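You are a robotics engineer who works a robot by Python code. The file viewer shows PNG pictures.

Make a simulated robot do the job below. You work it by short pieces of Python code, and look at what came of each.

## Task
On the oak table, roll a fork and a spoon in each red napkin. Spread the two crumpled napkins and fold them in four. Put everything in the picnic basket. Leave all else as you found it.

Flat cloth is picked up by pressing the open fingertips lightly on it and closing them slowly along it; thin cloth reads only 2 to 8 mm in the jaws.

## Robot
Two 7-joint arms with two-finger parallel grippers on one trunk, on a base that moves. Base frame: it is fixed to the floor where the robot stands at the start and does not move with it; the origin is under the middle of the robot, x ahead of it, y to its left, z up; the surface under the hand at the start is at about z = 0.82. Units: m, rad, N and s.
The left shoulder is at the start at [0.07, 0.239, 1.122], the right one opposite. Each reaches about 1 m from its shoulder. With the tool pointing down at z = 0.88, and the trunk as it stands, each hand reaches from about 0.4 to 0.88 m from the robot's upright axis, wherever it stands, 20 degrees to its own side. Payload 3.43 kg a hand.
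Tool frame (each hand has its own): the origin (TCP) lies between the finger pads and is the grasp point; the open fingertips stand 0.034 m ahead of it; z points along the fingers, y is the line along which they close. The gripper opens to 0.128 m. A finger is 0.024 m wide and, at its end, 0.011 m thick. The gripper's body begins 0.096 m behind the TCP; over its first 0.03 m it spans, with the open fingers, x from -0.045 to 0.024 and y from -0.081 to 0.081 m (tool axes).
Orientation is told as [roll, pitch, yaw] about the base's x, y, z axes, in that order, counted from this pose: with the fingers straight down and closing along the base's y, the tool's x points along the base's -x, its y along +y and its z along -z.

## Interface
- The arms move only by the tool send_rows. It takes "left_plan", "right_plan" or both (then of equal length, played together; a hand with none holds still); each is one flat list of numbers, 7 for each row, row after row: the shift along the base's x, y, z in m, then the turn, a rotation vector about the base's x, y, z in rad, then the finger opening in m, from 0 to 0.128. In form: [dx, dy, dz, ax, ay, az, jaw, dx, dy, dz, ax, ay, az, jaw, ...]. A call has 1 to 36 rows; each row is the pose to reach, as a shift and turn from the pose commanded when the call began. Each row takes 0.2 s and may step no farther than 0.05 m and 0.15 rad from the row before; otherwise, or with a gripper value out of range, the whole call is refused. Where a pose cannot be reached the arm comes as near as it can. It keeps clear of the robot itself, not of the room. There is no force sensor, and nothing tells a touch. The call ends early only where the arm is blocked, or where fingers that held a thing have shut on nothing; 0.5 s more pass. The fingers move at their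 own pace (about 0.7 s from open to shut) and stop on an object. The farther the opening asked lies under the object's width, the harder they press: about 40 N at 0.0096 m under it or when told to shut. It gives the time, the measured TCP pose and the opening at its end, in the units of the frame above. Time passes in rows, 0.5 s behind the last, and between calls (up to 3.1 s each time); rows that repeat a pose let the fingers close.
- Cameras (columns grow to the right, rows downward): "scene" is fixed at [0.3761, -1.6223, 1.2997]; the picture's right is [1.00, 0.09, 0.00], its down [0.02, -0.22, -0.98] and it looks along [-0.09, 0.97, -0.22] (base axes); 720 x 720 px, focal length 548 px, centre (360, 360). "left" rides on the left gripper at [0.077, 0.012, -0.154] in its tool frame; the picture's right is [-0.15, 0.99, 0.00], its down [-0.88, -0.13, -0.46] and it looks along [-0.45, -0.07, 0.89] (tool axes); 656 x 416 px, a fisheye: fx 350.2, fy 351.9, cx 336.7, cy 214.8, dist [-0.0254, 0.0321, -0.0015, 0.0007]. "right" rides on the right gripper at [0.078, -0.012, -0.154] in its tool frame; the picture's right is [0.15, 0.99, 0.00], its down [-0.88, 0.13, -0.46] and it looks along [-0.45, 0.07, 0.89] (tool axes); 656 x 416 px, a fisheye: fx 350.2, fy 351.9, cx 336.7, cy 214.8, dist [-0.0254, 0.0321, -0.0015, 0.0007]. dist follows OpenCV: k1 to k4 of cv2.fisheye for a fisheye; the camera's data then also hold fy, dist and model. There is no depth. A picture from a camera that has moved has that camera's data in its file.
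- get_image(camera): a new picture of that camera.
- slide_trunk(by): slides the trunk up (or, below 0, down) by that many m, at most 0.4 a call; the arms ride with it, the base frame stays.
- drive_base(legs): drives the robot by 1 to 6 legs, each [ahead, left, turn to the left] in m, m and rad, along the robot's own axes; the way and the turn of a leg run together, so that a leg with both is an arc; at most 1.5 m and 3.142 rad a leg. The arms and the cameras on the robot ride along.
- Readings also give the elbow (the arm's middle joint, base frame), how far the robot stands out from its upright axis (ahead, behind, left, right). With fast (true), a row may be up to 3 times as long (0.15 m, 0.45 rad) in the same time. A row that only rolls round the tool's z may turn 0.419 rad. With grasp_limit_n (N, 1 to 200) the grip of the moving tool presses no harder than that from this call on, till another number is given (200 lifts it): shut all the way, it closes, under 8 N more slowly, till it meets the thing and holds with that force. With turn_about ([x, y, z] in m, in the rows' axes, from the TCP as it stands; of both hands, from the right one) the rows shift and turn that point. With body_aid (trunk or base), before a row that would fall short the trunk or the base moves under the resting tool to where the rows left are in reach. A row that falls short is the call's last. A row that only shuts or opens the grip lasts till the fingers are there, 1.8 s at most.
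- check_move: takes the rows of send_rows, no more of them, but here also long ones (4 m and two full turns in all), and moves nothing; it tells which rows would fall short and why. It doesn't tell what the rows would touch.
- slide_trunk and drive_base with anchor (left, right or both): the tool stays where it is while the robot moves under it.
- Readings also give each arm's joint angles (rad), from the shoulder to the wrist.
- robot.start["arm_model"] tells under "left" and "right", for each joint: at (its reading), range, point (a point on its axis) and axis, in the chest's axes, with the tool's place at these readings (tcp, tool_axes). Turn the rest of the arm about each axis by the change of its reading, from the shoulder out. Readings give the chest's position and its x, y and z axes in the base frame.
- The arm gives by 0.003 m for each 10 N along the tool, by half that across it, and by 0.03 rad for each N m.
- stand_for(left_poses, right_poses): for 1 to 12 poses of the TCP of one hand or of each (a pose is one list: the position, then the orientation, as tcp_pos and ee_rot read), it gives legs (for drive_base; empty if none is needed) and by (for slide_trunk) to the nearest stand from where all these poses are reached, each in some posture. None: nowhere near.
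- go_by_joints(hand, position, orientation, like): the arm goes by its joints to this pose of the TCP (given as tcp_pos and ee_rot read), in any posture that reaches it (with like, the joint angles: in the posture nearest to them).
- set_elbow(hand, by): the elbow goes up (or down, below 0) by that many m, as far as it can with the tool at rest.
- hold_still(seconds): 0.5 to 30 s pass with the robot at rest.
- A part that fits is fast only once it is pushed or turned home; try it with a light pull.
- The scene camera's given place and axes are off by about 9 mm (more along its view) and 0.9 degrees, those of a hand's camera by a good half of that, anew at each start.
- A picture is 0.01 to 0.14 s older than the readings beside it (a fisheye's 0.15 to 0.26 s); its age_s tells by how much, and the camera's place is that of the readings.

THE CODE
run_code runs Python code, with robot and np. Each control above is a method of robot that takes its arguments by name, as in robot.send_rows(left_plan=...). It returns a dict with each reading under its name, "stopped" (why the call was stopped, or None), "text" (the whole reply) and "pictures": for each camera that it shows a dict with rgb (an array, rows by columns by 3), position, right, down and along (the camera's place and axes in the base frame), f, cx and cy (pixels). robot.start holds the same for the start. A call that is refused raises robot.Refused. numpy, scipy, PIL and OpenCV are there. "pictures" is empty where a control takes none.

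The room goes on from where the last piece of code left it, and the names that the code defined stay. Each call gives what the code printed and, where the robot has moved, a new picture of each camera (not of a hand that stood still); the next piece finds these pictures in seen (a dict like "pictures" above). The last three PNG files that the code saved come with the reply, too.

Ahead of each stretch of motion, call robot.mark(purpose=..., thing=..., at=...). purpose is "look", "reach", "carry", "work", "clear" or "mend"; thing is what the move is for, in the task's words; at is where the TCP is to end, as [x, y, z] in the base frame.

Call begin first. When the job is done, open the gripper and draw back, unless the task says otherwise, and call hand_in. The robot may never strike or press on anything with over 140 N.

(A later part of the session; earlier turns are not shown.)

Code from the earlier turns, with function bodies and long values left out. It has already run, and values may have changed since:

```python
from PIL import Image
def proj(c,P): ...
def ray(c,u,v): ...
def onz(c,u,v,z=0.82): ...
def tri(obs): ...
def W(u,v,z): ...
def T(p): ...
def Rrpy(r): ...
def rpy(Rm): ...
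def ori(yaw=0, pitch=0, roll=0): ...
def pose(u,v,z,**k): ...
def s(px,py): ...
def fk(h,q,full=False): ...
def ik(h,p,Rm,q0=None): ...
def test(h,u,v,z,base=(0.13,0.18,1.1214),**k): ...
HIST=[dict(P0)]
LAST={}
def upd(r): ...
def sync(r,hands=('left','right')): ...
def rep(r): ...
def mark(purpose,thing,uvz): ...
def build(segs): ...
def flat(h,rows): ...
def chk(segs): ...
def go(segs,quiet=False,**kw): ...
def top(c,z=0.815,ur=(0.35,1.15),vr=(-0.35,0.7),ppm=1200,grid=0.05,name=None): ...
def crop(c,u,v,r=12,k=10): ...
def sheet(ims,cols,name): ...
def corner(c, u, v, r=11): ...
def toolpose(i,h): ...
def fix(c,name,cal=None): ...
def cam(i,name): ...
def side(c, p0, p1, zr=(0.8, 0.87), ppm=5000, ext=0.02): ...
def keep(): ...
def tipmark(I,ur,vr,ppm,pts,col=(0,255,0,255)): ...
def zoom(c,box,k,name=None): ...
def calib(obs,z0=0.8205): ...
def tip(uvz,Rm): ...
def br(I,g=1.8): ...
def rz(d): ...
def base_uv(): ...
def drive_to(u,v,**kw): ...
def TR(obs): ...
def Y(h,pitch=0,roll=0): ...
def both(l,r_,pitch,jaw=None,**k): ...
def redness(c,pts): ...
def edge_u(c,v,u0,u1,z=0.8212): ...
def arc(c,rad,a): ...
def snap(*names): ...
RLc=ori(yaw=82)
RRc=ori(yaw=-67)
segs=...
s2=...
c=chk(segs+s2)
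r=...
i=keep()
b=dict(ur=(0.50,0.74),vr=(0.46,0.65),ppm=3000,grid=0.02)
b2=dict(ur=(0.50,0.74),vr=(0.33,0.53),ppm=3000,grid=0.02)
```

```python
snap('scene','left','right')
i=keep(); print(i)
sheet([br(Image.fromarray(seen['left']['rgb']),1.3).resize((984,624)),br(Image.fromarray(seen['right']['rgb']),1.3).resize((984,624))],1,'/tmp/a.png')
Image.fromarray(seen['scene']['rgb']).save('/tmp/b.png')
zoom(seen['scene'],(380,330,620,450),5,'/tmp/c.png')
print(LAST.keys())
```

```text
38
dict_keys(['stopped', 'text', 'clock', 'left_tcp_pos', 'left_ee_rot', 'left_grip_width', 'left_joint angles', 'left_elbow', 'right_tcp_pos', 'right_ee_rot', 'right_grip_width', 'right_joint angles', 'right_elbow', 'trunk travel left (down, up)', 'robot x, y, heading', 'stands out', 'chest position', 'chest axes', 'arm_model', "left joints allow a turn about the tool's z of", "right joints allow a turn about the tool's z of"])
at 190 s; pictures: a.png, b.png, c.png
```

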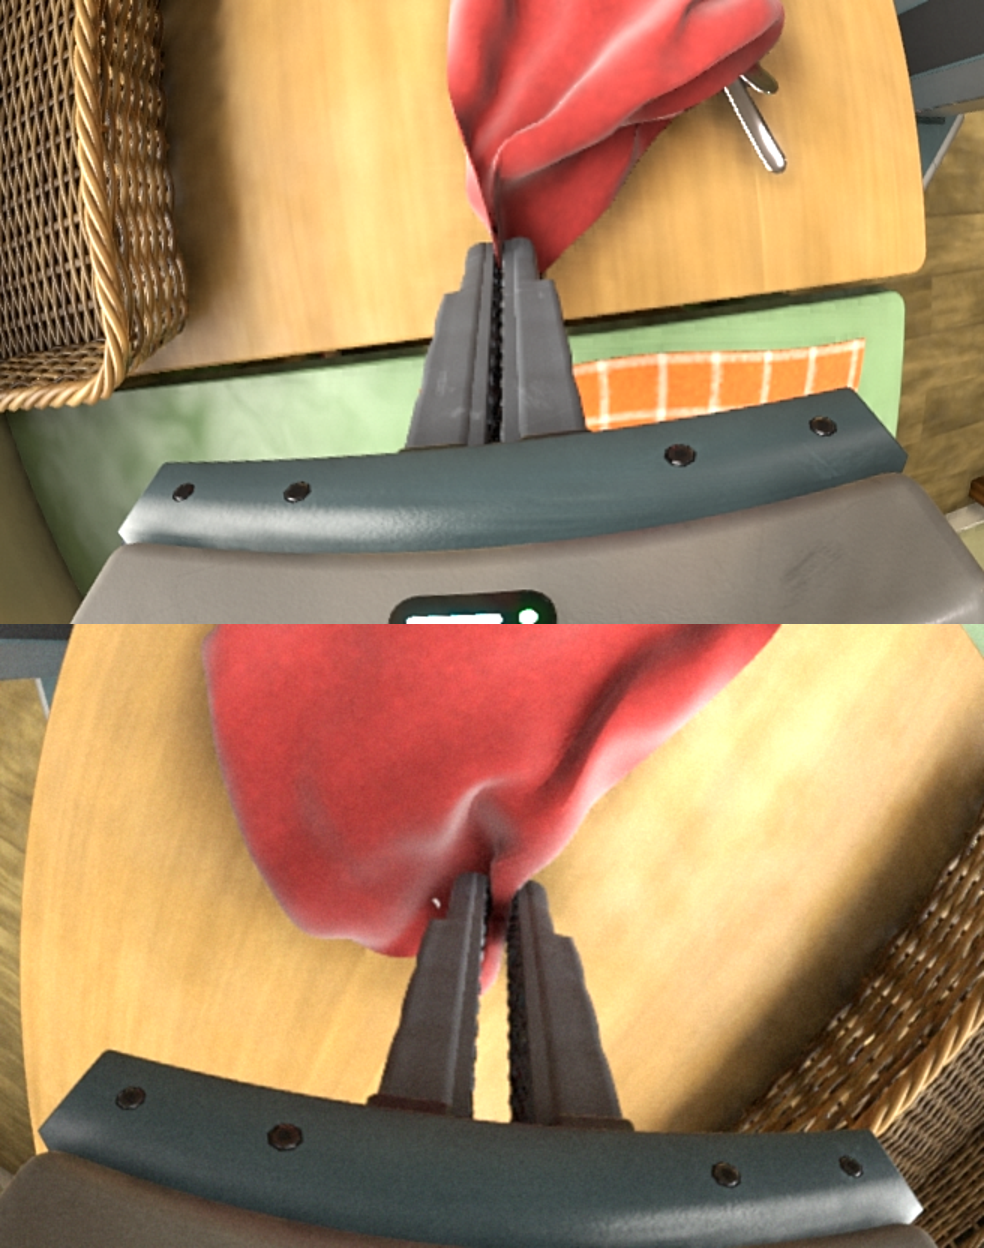

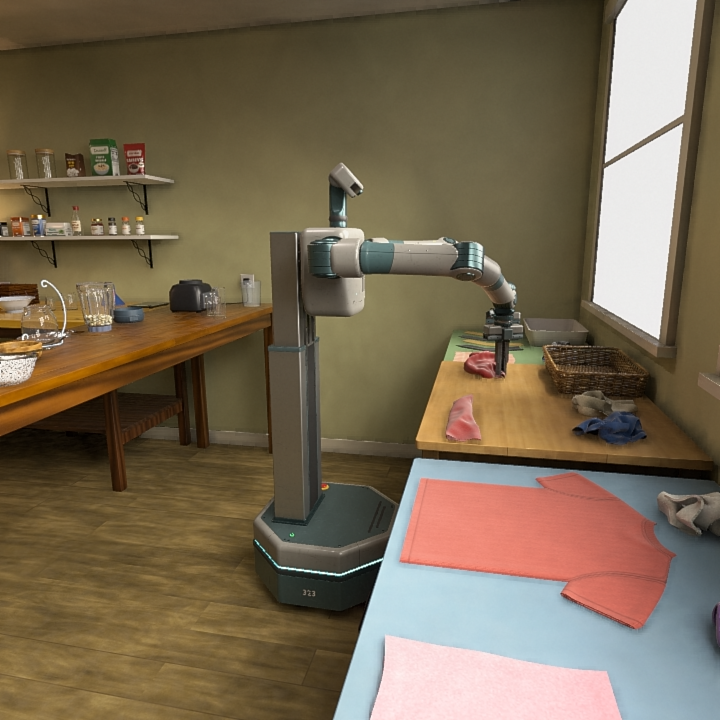

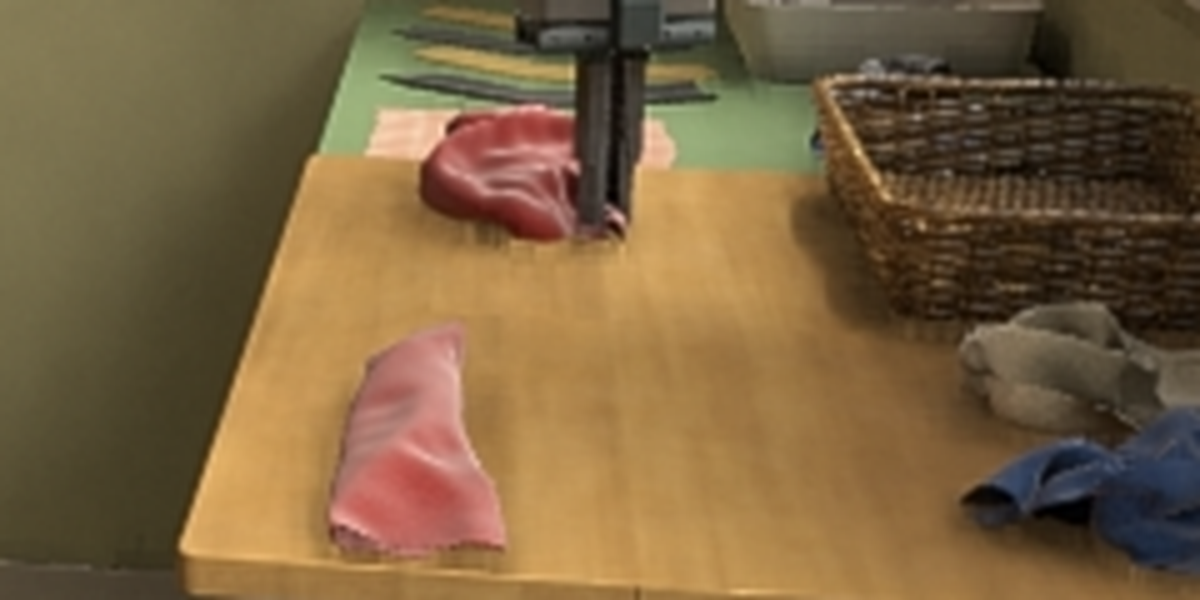

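```python
mark('mend','red napkin',(0.656,0.410,0.882))
r=go([dict(right=((0.656,0.410,0.882),None,0.0),n=4),dict(right=(None,None,0.0),n=2)])
snap('right','left','scene'); i=keep()
sheet([br(Image.fromarray(seen['left']['rgb']),1.2).resize((984,624)),br(Image.fromarray(seen['right']['rgb']),1.2).resize((984,624))],1,'/tmp/a.png')
zoom(seen['scene'],(440,320,560,400),8,'/tmp/c.png')
```

```text
t 191.5 stopped: None
left uvz [0.6659 0.6199 0.8781] err mm [ 0.9 -1.4  0.4] rot err [-0.002 -0.002 -0.003] jaw 0.002 q [ 1.64  0.79 -2.07  1.59 -1.28  0.94 -0.92]
right uvz [0.6565 0.4091 0.8817] err mm [ 0.5 -0.9 -0.3] rot err [-0.003 -0.001 -0.   ] jaw 0.002 q [ 1.62  0.05 -2.01  1.36 -1.43  1.15 -0.7 ]
at 192 s; pictures: scene, right, a.png, c.png
```

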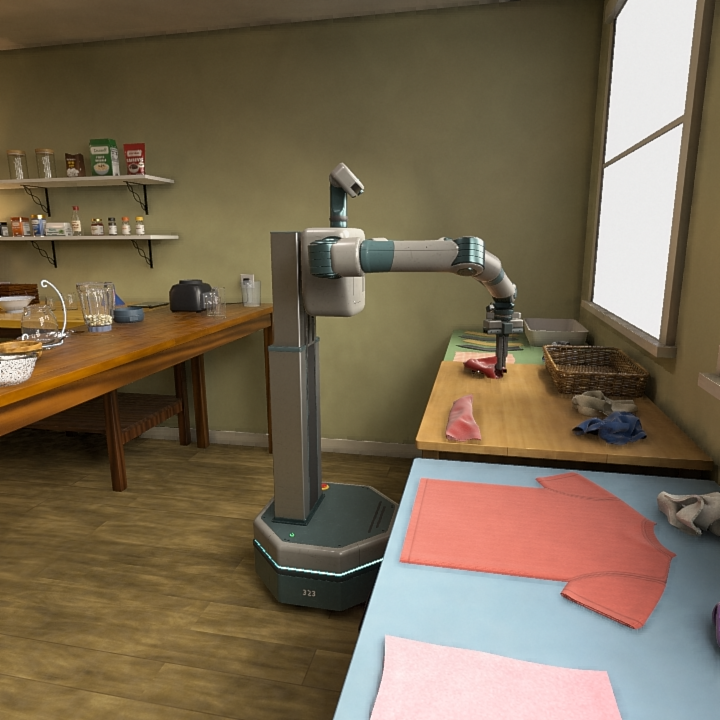

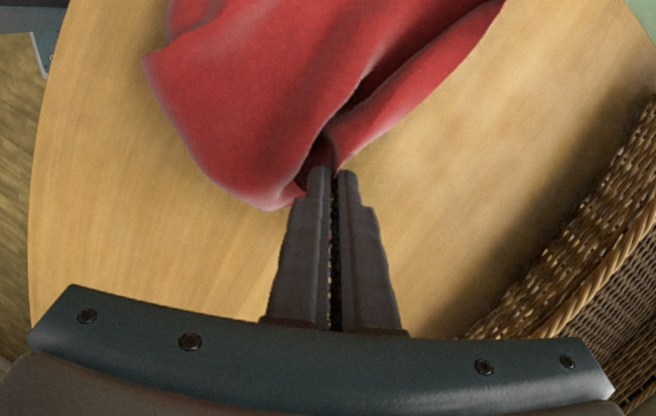

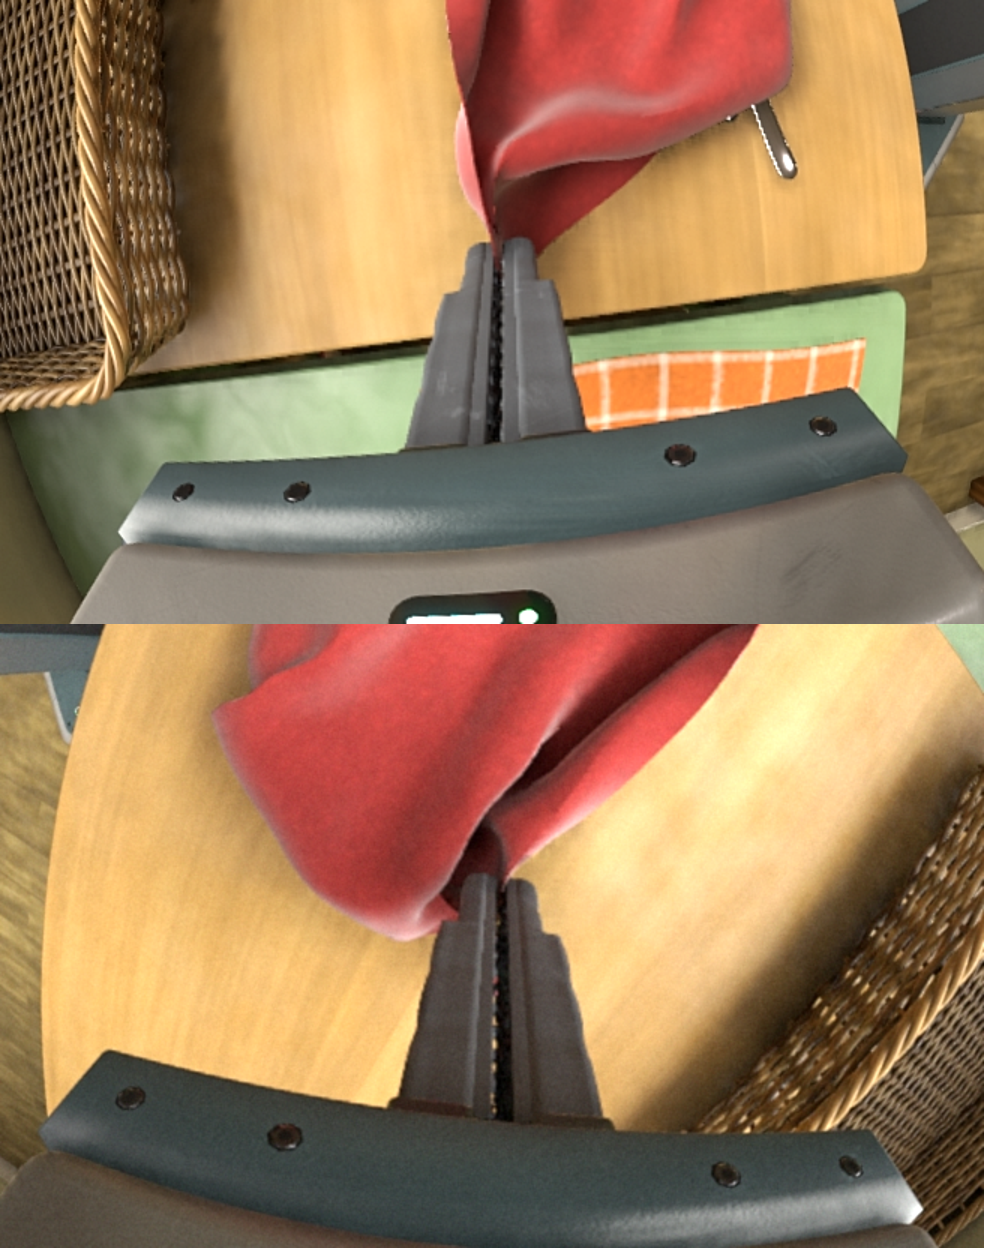

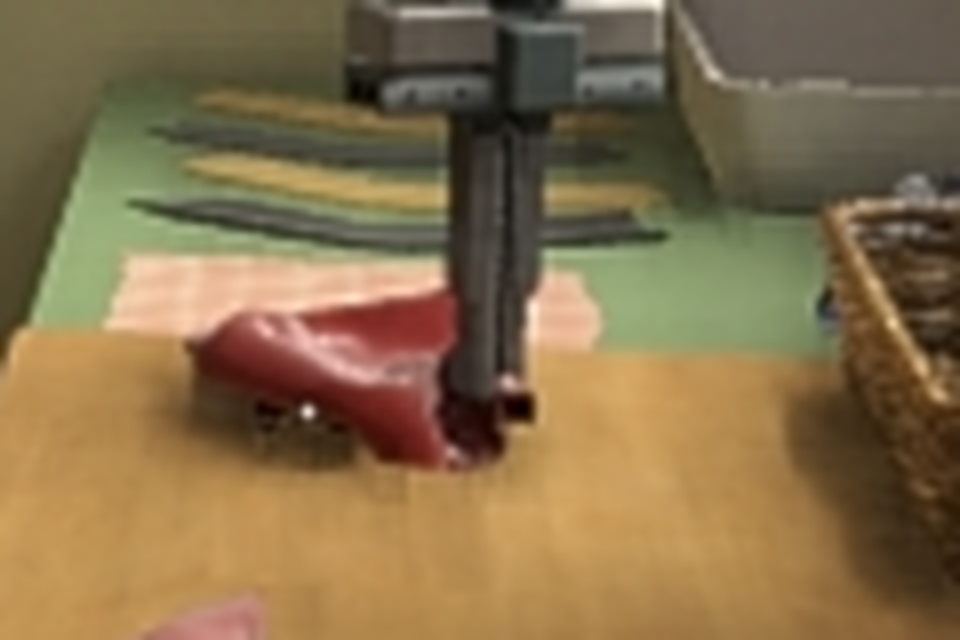

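```python
mark('mend','red napkin',(0.62,0.385,0.97))
segs=[dict(left=((0.62,0.610,0.97),Y('left',0,-10),0.0),right=((0.62,0.385,0.97),Y('right',0,6),0.0),n=9)]
chk(segs)
r=go(segs)
snap('right','left','scene'); i=keep()
sheet([br(Image.fromarray(seen['left']['rgb']),1.2).resize((984,624)),br(Image.fromarray(seen['right']['rgb']),1.2).resize((984,624))],1,'/tmp/a.png')
zoom(seen['scene'],(430,300,560,400),8,'/tmp/c.png')
```

```text
9 rows: every row is in reach
t 193.9 stopped: None
left uvz [0.6207 0.608  0.9699] err mm [ 0.7 -2.  -0.1] rot err [-0.003  0.    -0.003] jaw 0.002 q [ 1.85  0.82 -2.09  1.83 -1.35  1.08 -0.68]
right uvz [0.6206 0.3859 0.9706] err mm [0.6 0.9 0.6] rot err [0.001 0.    0.002] jaw 0.002 q [ 1.76  0.21 -1.95  1.64 -1.37  1.12 -0.22]
at 194 s; pictures: scene, right, left, a.png, c.png
```

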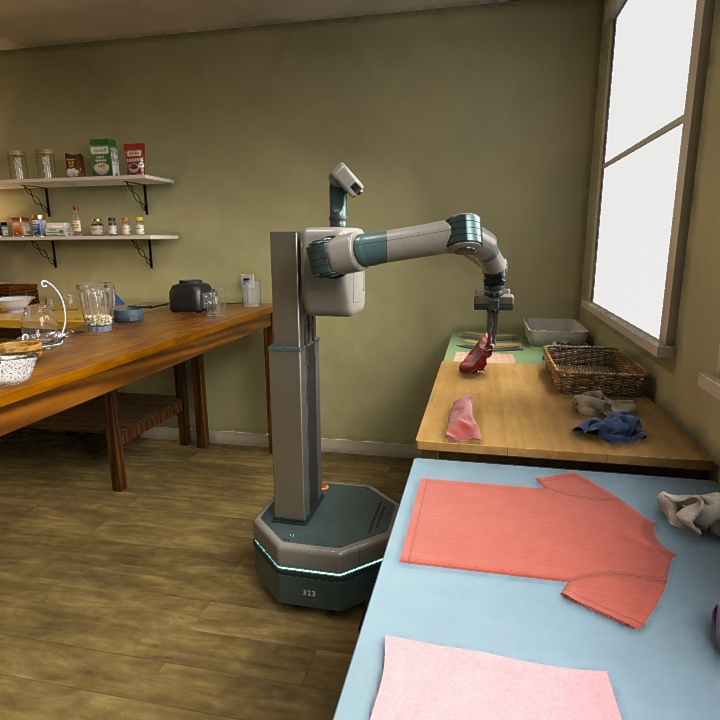

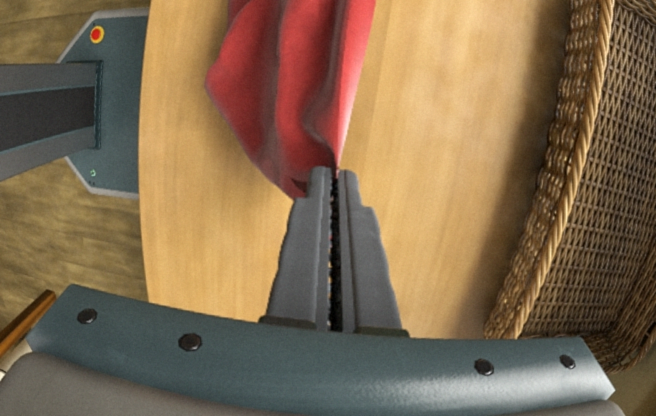

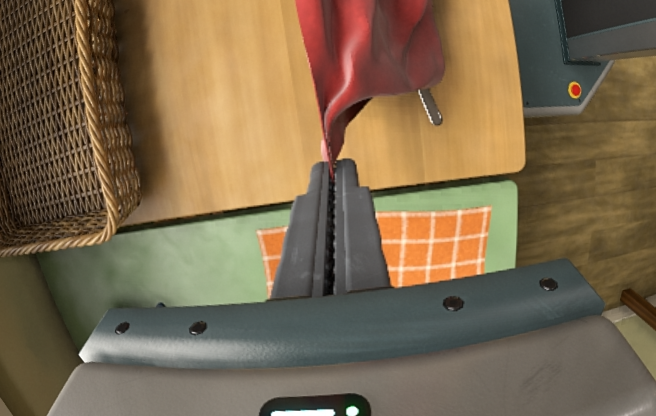

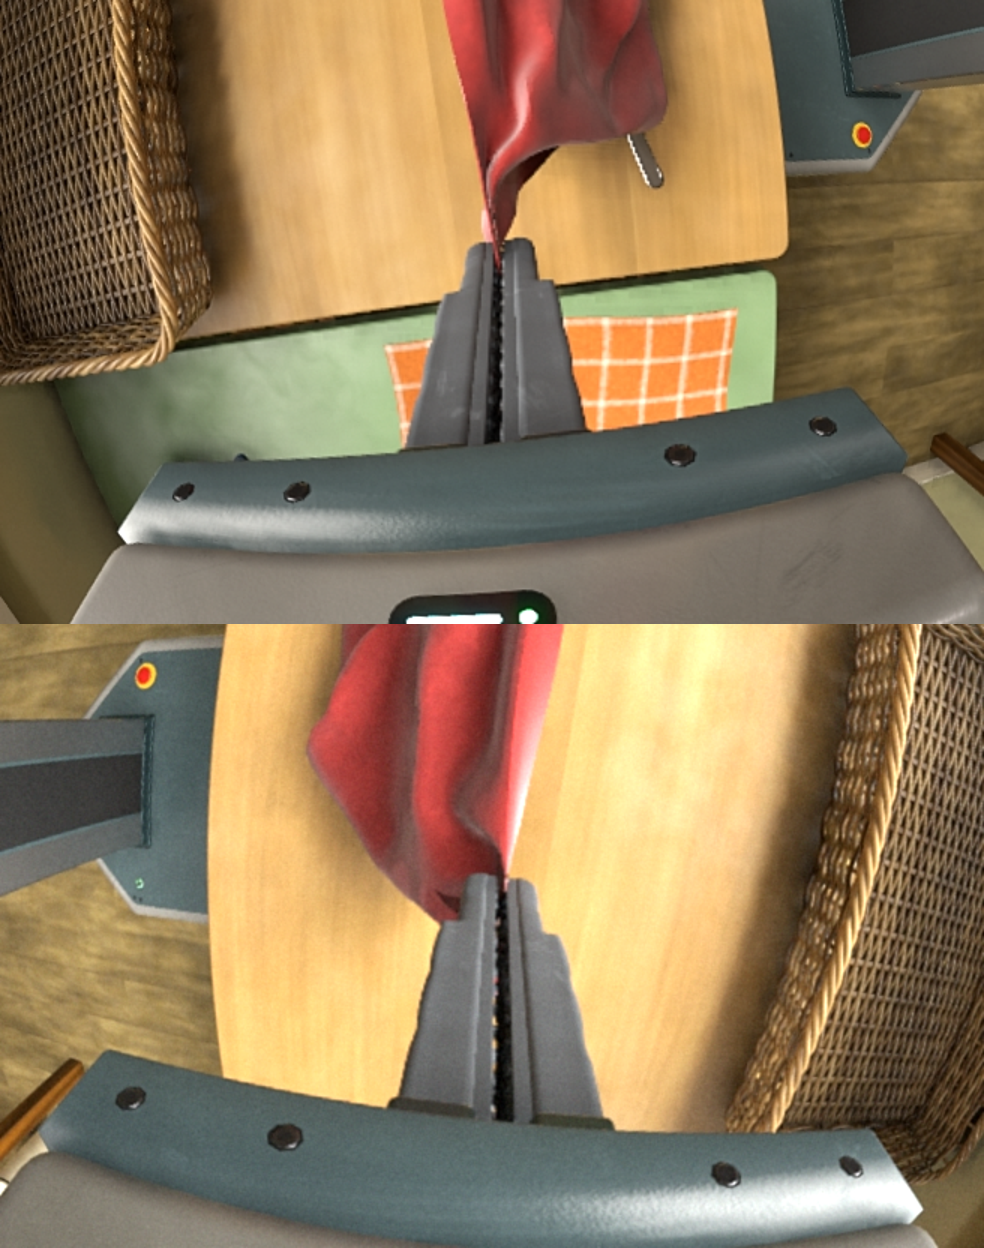

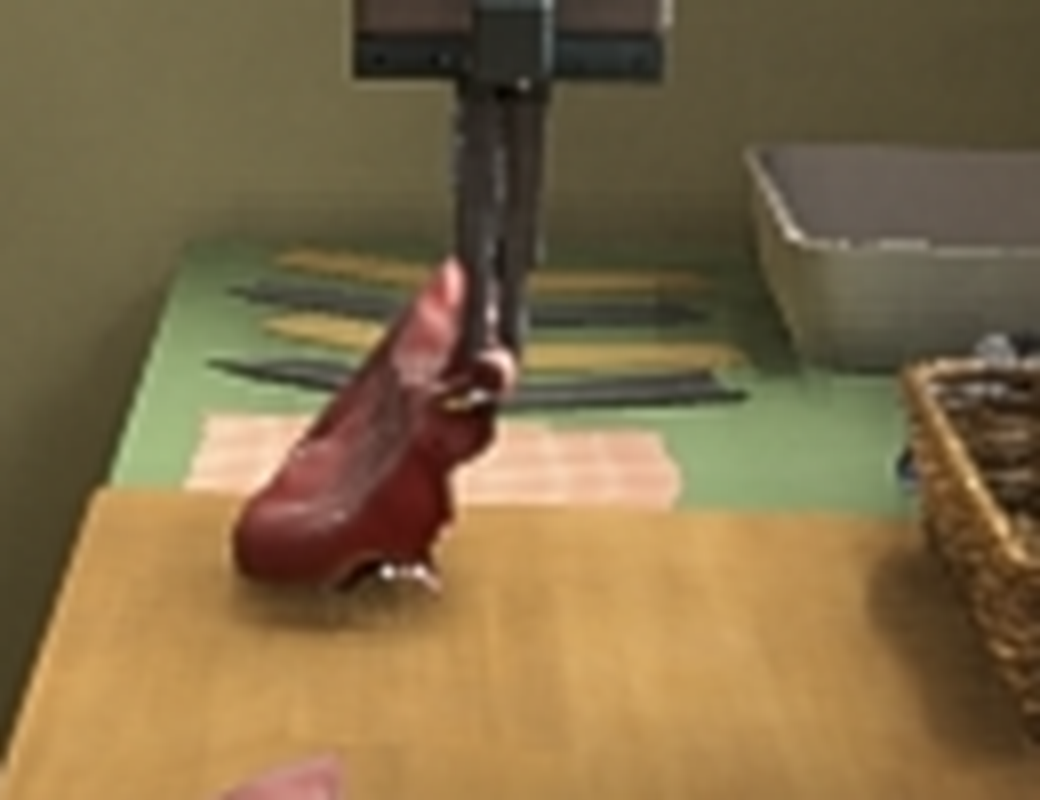

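```python
mark('mend','red napkin',(0.61,0.375,1.07))
segs=[dict(left=((0.61,0.605,1.07),Y('left',0,-6),0.0),right=((0.61,0.375,1.07),Y('right',0,4),0.0),n=9)]
chk(segs)
r=go(segs)
snap('right','left','scene'); i=keep()
sheet([br(Image.fromarray(seen['left']['rgb']),1.2).resize((984,624)),br(Image.fromarray(seen['right']['rgb']),1.2).resize((984,624))],1,'/tmp/a.png')
zoom(seen['scene'],(430,270,560,400),7,'/tmp/c.png')
```

```text
9 rows: every row is in reach
t 196.2 stopped: None
left uvz [0.6099 0.6014 1.0701] err mm [-0.1 -3.6  0.1] rot err [-0.007 -0.002 -0.001] jaw 0.002 q [ 2.03  0.8  -2.05  1.87 -1.25  1.26 -0.62]
right uvz [0.6101 0.3766 1.0703] err mm [0.1 1.6 0.3] rot err [ 0.009 -0.002 -0.002] jaw 0.002 q [ 1.92  0.24 -1.87  1.67 -1.24  1.25 -0.23]
at 197 s; pictures: scene, right, left, a.png, c.png
```

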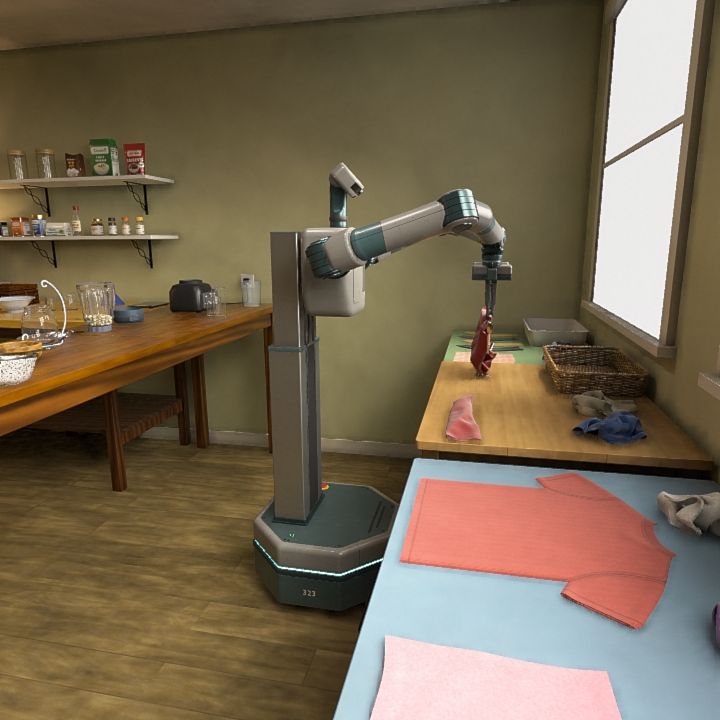

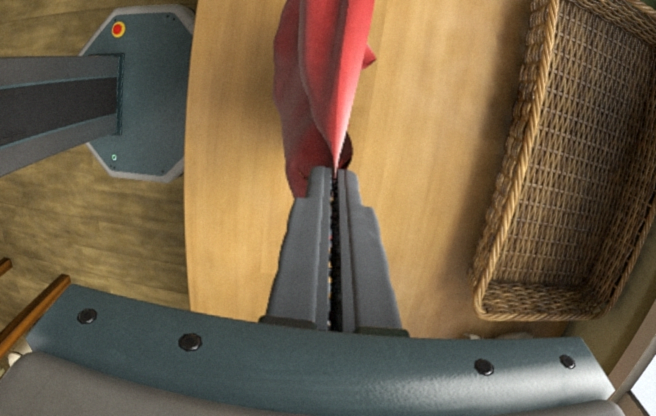

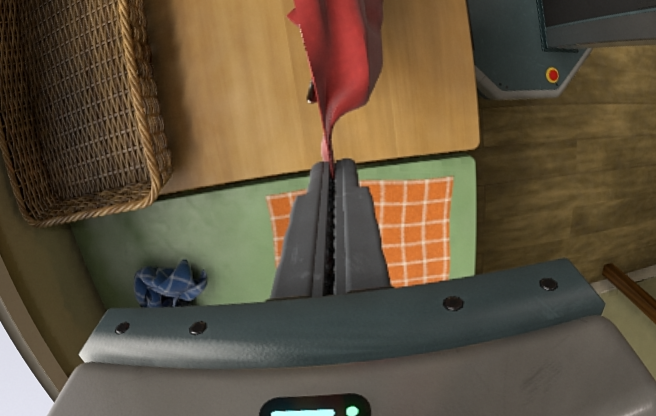

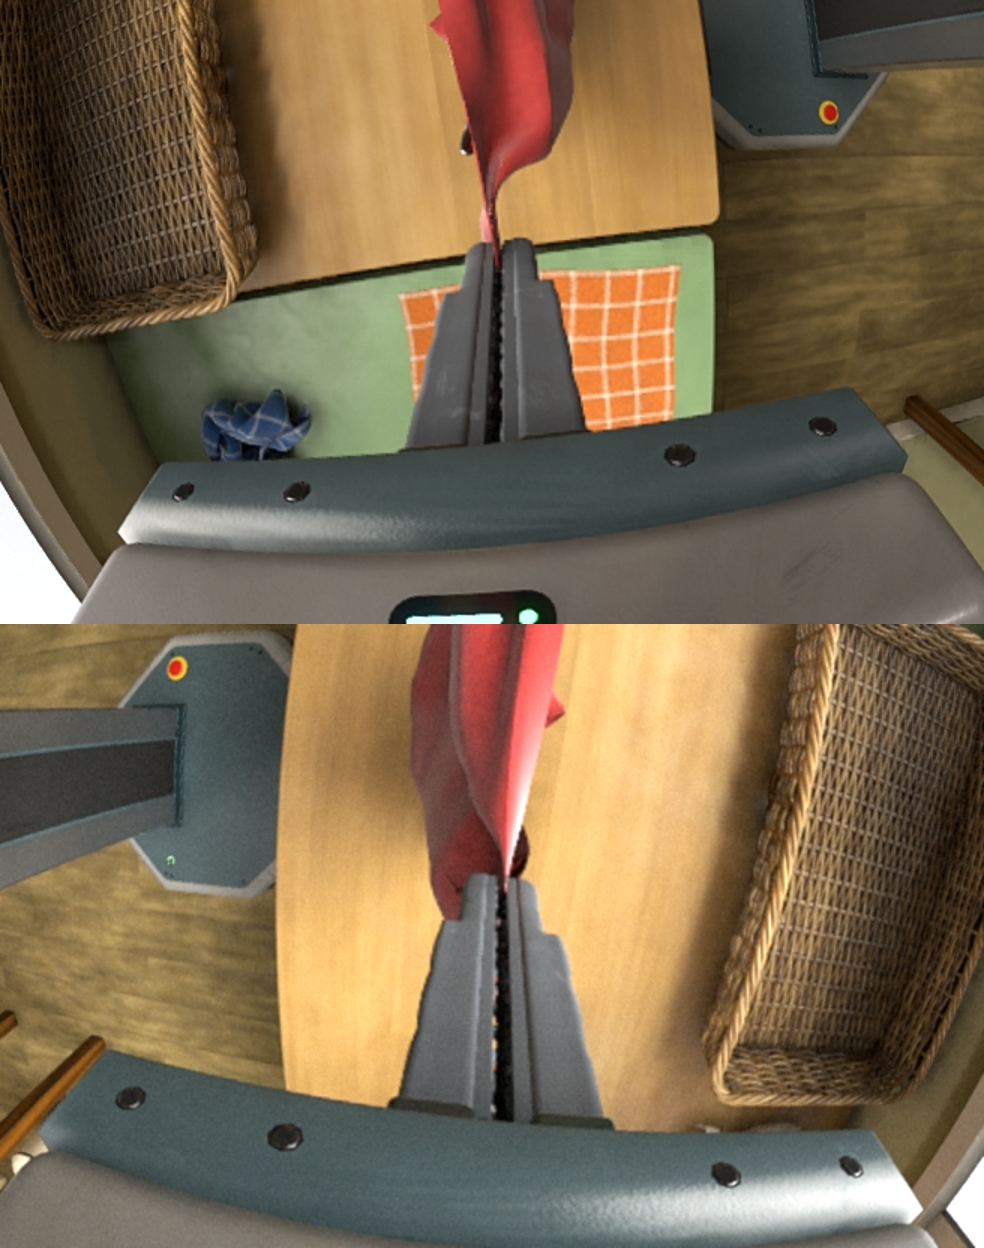

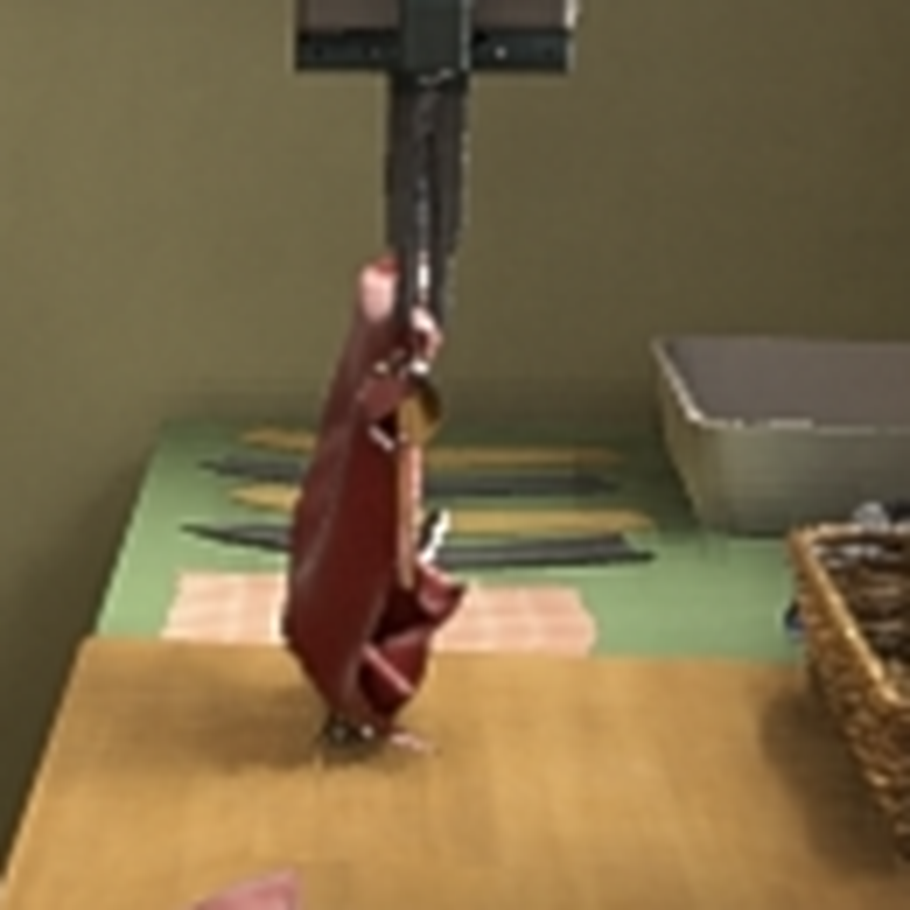

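```python
acc=[]
for k in range(8):
    snap('scene'); acc.append(seen['scene']['rgb'].astype(float))
SA=dict(seen['scene']); SA['rgb']=np.mean(acc,0).astype(np.uint8)
A=br(zoom(SA,(462,295,512,385),12),1.4)
B=br(zoom(seen['left'],(260,0,400,190),5.6),1.5)
Cc=br(zoom(seen['right'],(260,40,400,230),5.6),1.6)
sheet([A,B,Cc],3,'/tmp/a.png')
```

```text
at 197 s; pictures: none, as the robot has not moved
```

View /tmp/a.png

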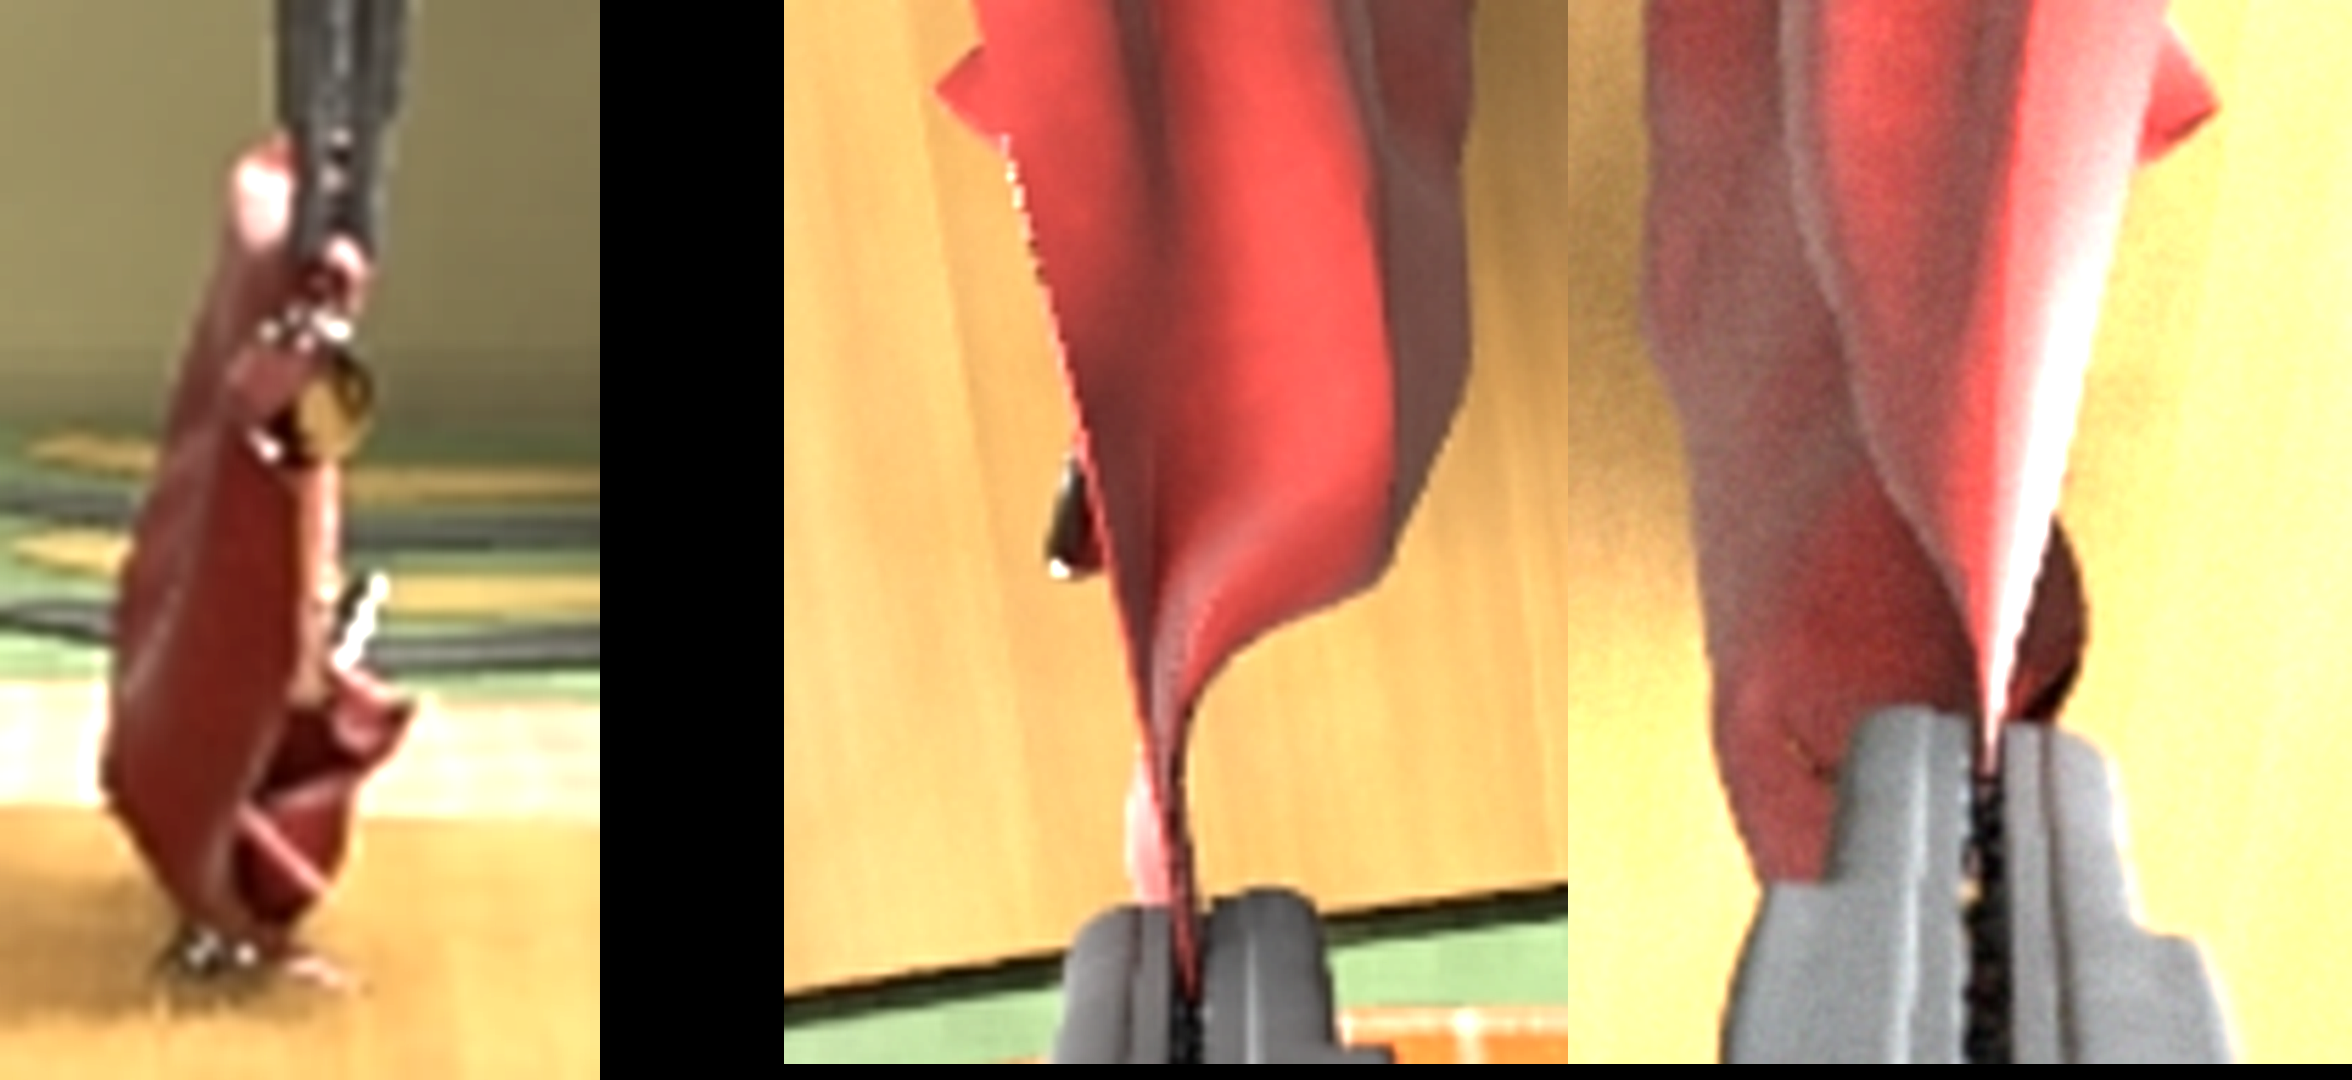

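```python
cs,cl,cr=cam(i,'scene'),cam(i,'left'),cam(i,'right')
print('handle a',TR([(cl,309.3,101.8),(cs,493.5,343.2)]))
print('handle b',TR([(cl,309.3,101.8),(cs,487.8,352.5)]))
print('corner',TR([(cl,287.3,16.1),(cr,376.1,58.75)]), proj(cs,W(*TR([(cl,287.3,16.1),(cr,376.1,58.75)])[0])))
print('bowl',TR([(cr,260+(2085-1568)/5.6,40+620/5.6),(cs,462+373/12,295+405/12)]))
print('tine',TR([(cr,260+(1795-1568)/5.6,40+745/5.6),(cs,462+268/12,295+330/12)]))
for nm,p in (('Rtip',(0.61,0.379,1.036)),('Ltip',(0.61,0.598,1.036))): print(nm,(proj(cs,W(*p))-[462,295])*12)
for px in ((200,950),(245,950),(290,965),(340,980)): print(px,np.round(T(onz(cs,462+px[0]/12,295+px[1]/12,0.828)),3))
```

```text
handle a (array([0.6296, 0.5543, 0.9143]), [[2.6, -0.4], [0.7, -0.0]])
handle b (array([0.6216, 0.5552, 0.8784]), [[13.7, -2.3], [3.8, -0.2]])
corner (array([0.6429, 0.4638, 0.8824]), [[0.5, -0.1], [0.5, 0.1]]) [497.88117902 356.36647889]
bowl (array([0.6212, 0.3928, 0.9952]), [[-2.1, -0.4], [0.4, -0.0]])
tine (array([0.5902, 0.3795, 1.0183]), [[-2.0, -0.3], [0.4, 0.0]])
Rtip [345.35062829 271.36518833]
Ltip [338.56764913 177.42817925]
(200, 950) [0.577 0.399 0.828]
(245, 950) [0.59  0.401 0.828]
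(290, 965) [0.603 0.385 0.828]
(340, 980) [0.618 0.369 0.828]
at 197 s; pictures: none, as the robot has not moved
```

```python
mark('mend','red napkin',(0.60,0.378,1.13))
segs=[dict(left=((0.60,0.600,1.13),Y('left',0,-6),0.0),right=((0.60,0.378,1.13),Y('right',0,4),0.0),n=8)]
chk(segs)
r=go(segs)
snap('right','left','scene'); i=keep()
def savg(n=4):
    acc=[]
    for k in range(n):
        snap('scene'); acc.append(seen['scene']['rgb'].astype(float))
    d=dict(seen['scene']); d['rgb']=np.mean(acc,0).astype(np.uint8); return d
SA=seen['scene']
A=br(zoom(SA,(455,275,520,385),9.6),1.4)
B=br(zoom(seen['left'],(260,0,400,190),5.6),1.5)
Cc=br(zoom(seen['right'],(260,0,400,190),5.6),1.6)
sheet([A,B,Cc],3,'/tmp/a.png')
```

```text
8 rows: every row is in reach
t 199.1 stopped: None
left uvz [0.601  0.5981 1.1297] err mm [ 1.  -1.9 -0.3] rot err [-0.003 -0.002 -0.   ] jaw 0.002 q [ 2.12  0.8  -2.01  1.87 -1.17  1.35 -0.62]
right uvz [0.6003 0.3781 1.1299] err mm [ 0.3  0.1 -0.1] rot err [-0.004  0.005 -0.001] jaw 0.002 q [ 2.    0.24 -1.83  1.66 -1.15  1.33 -0.24]
at 200 s; pictures: scene, right, left
```

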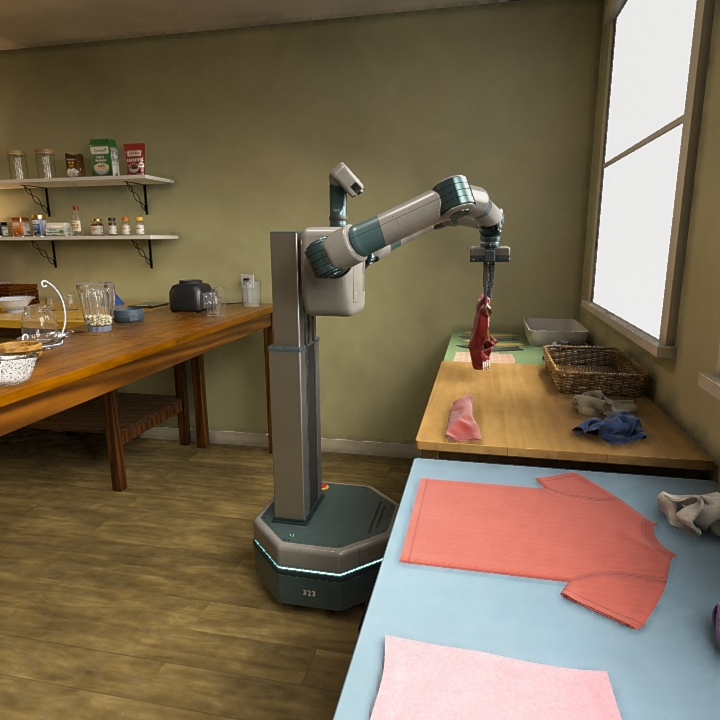

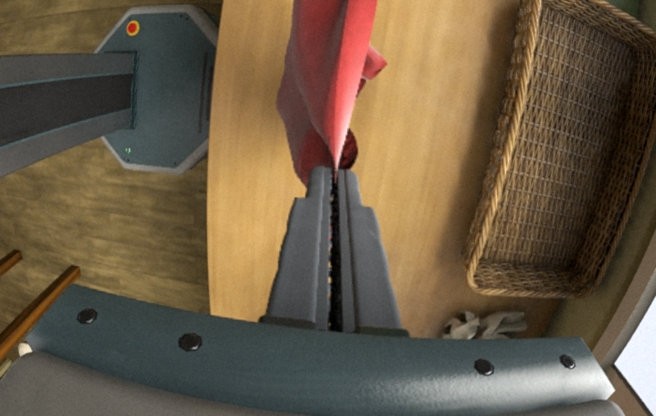

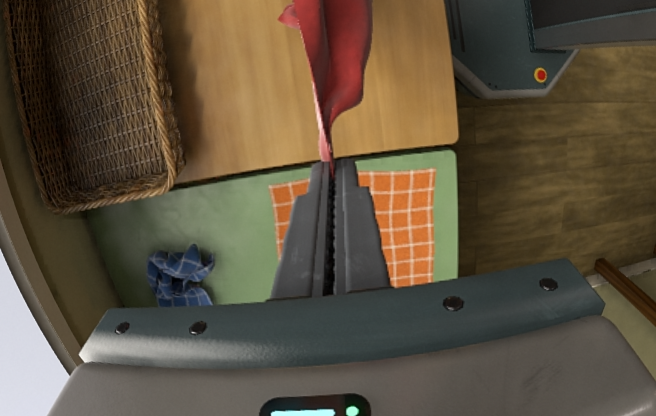

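View /tmp/a.png

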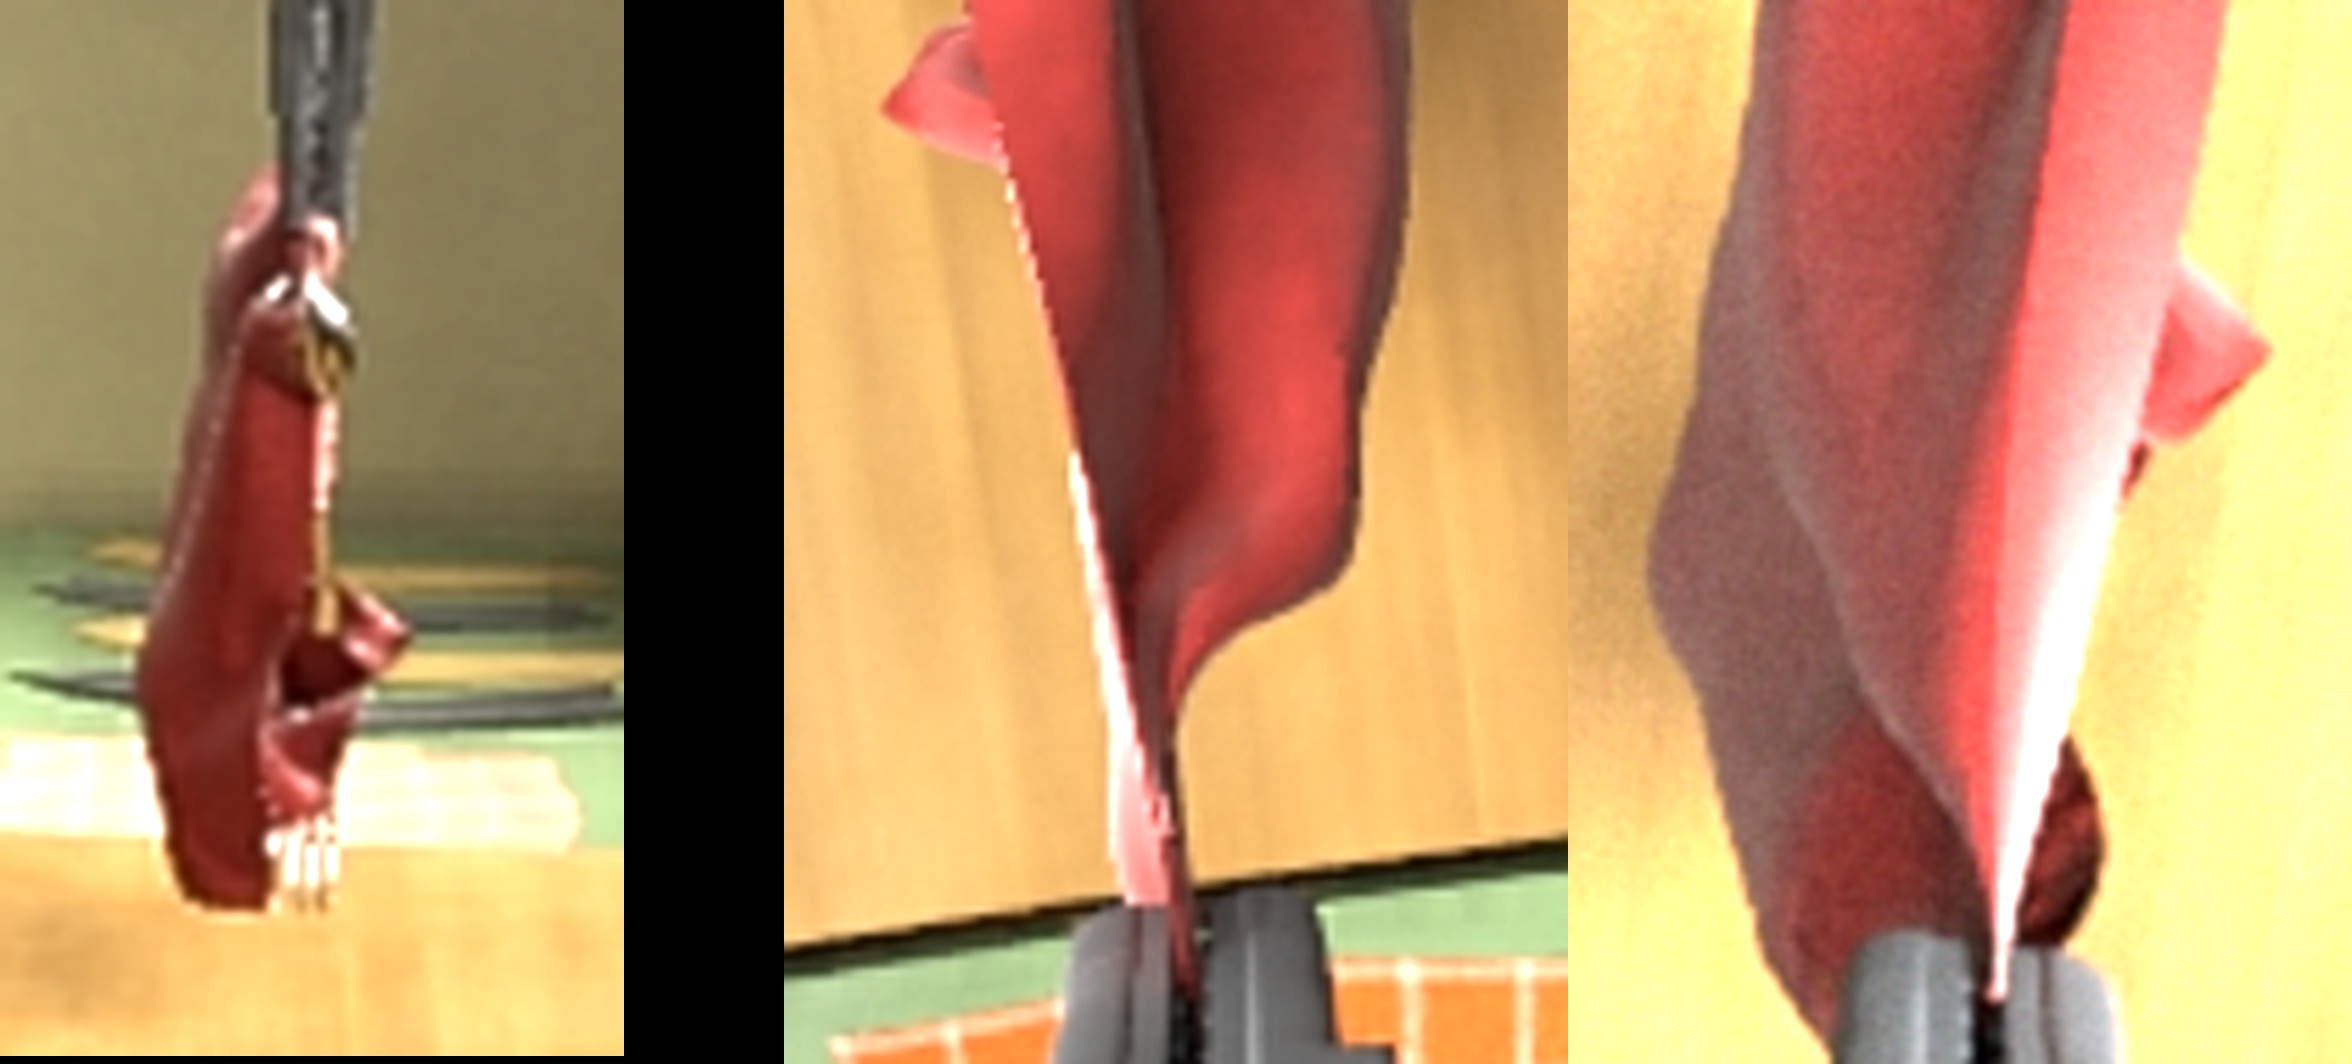

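```python
def hold2(u,z,vl,vr,pitch,rl=-6,rr=4,jaw=0.0,**k):
    a,b=Y('left',pitch,rl),Y('right',pitch,rr)
    return dict(left=(tip((u,vl,z),a),a,jaw),right=(tip((u,vr,z),b),b,jaw),**k)
vl,vr=0.358,0.142
segs=[hold2(0.71,1.096,vl,vr,0,n=12),
      hold2(0.715,1.06,vl,vr,0,n=3),
      hold2(0.66,1.02,vl,vr,-4,n=3),
      hold2(0.585,0.955,vl,vr,-10,n=4),
      hold2(0.52,0.885,vl,vr,-15,n=4),
      hold2(0.48,0.845,vl,vr,-18,n=4)]
chk(segs)
```

```text
30 rows: every row is in reach
at 201 s; pictures: scene
```

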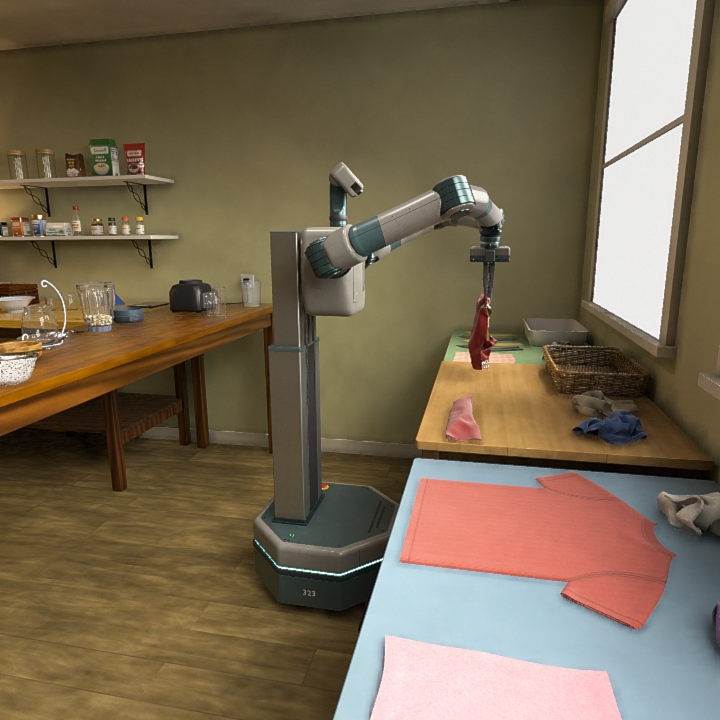

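```python
mark('mend','red napkin',(0.585,0.25,0.99))
r=go(segs[:4])
snap('right','left','scene'); i=keep()
def views(i,box=(430,290,560,420),g=1.3):
    sheet([br(Image.fromarray(HIST[i]['left']['rgb']),g).resize((984,624)),br(Image.fromarray(HIST[i]['right']['rgb']),g).resize((984,624))],1,'/tmp/a.png')
    br(zoom(HIST[i]['scene'],box,7),1.3).save('/tmp/c.png')
views(i)
```

```text
t 205.5 stopped: None
left uvz [0.5802 0.3572 0.9883] err mm [ 1.1 -4.3 -0. ] rot err [-0.001  0.001 -0.001] jaw 0.002 q [ 1.97  0.25 -2.14  1.97 -1.57  0.92  0.1 ]
right uvz [0.5799 0.1372 0.9881] err mm [ 0.8 -2.5 -0.3] rot err [-0.004 -0.003  0.003] jaw 0.002 q [ 1.86  0.8  -2.03  2.13 -1.69  1.15 -0.24]
at 206 s; pictures: scene, right, left, a.png, c.png
```

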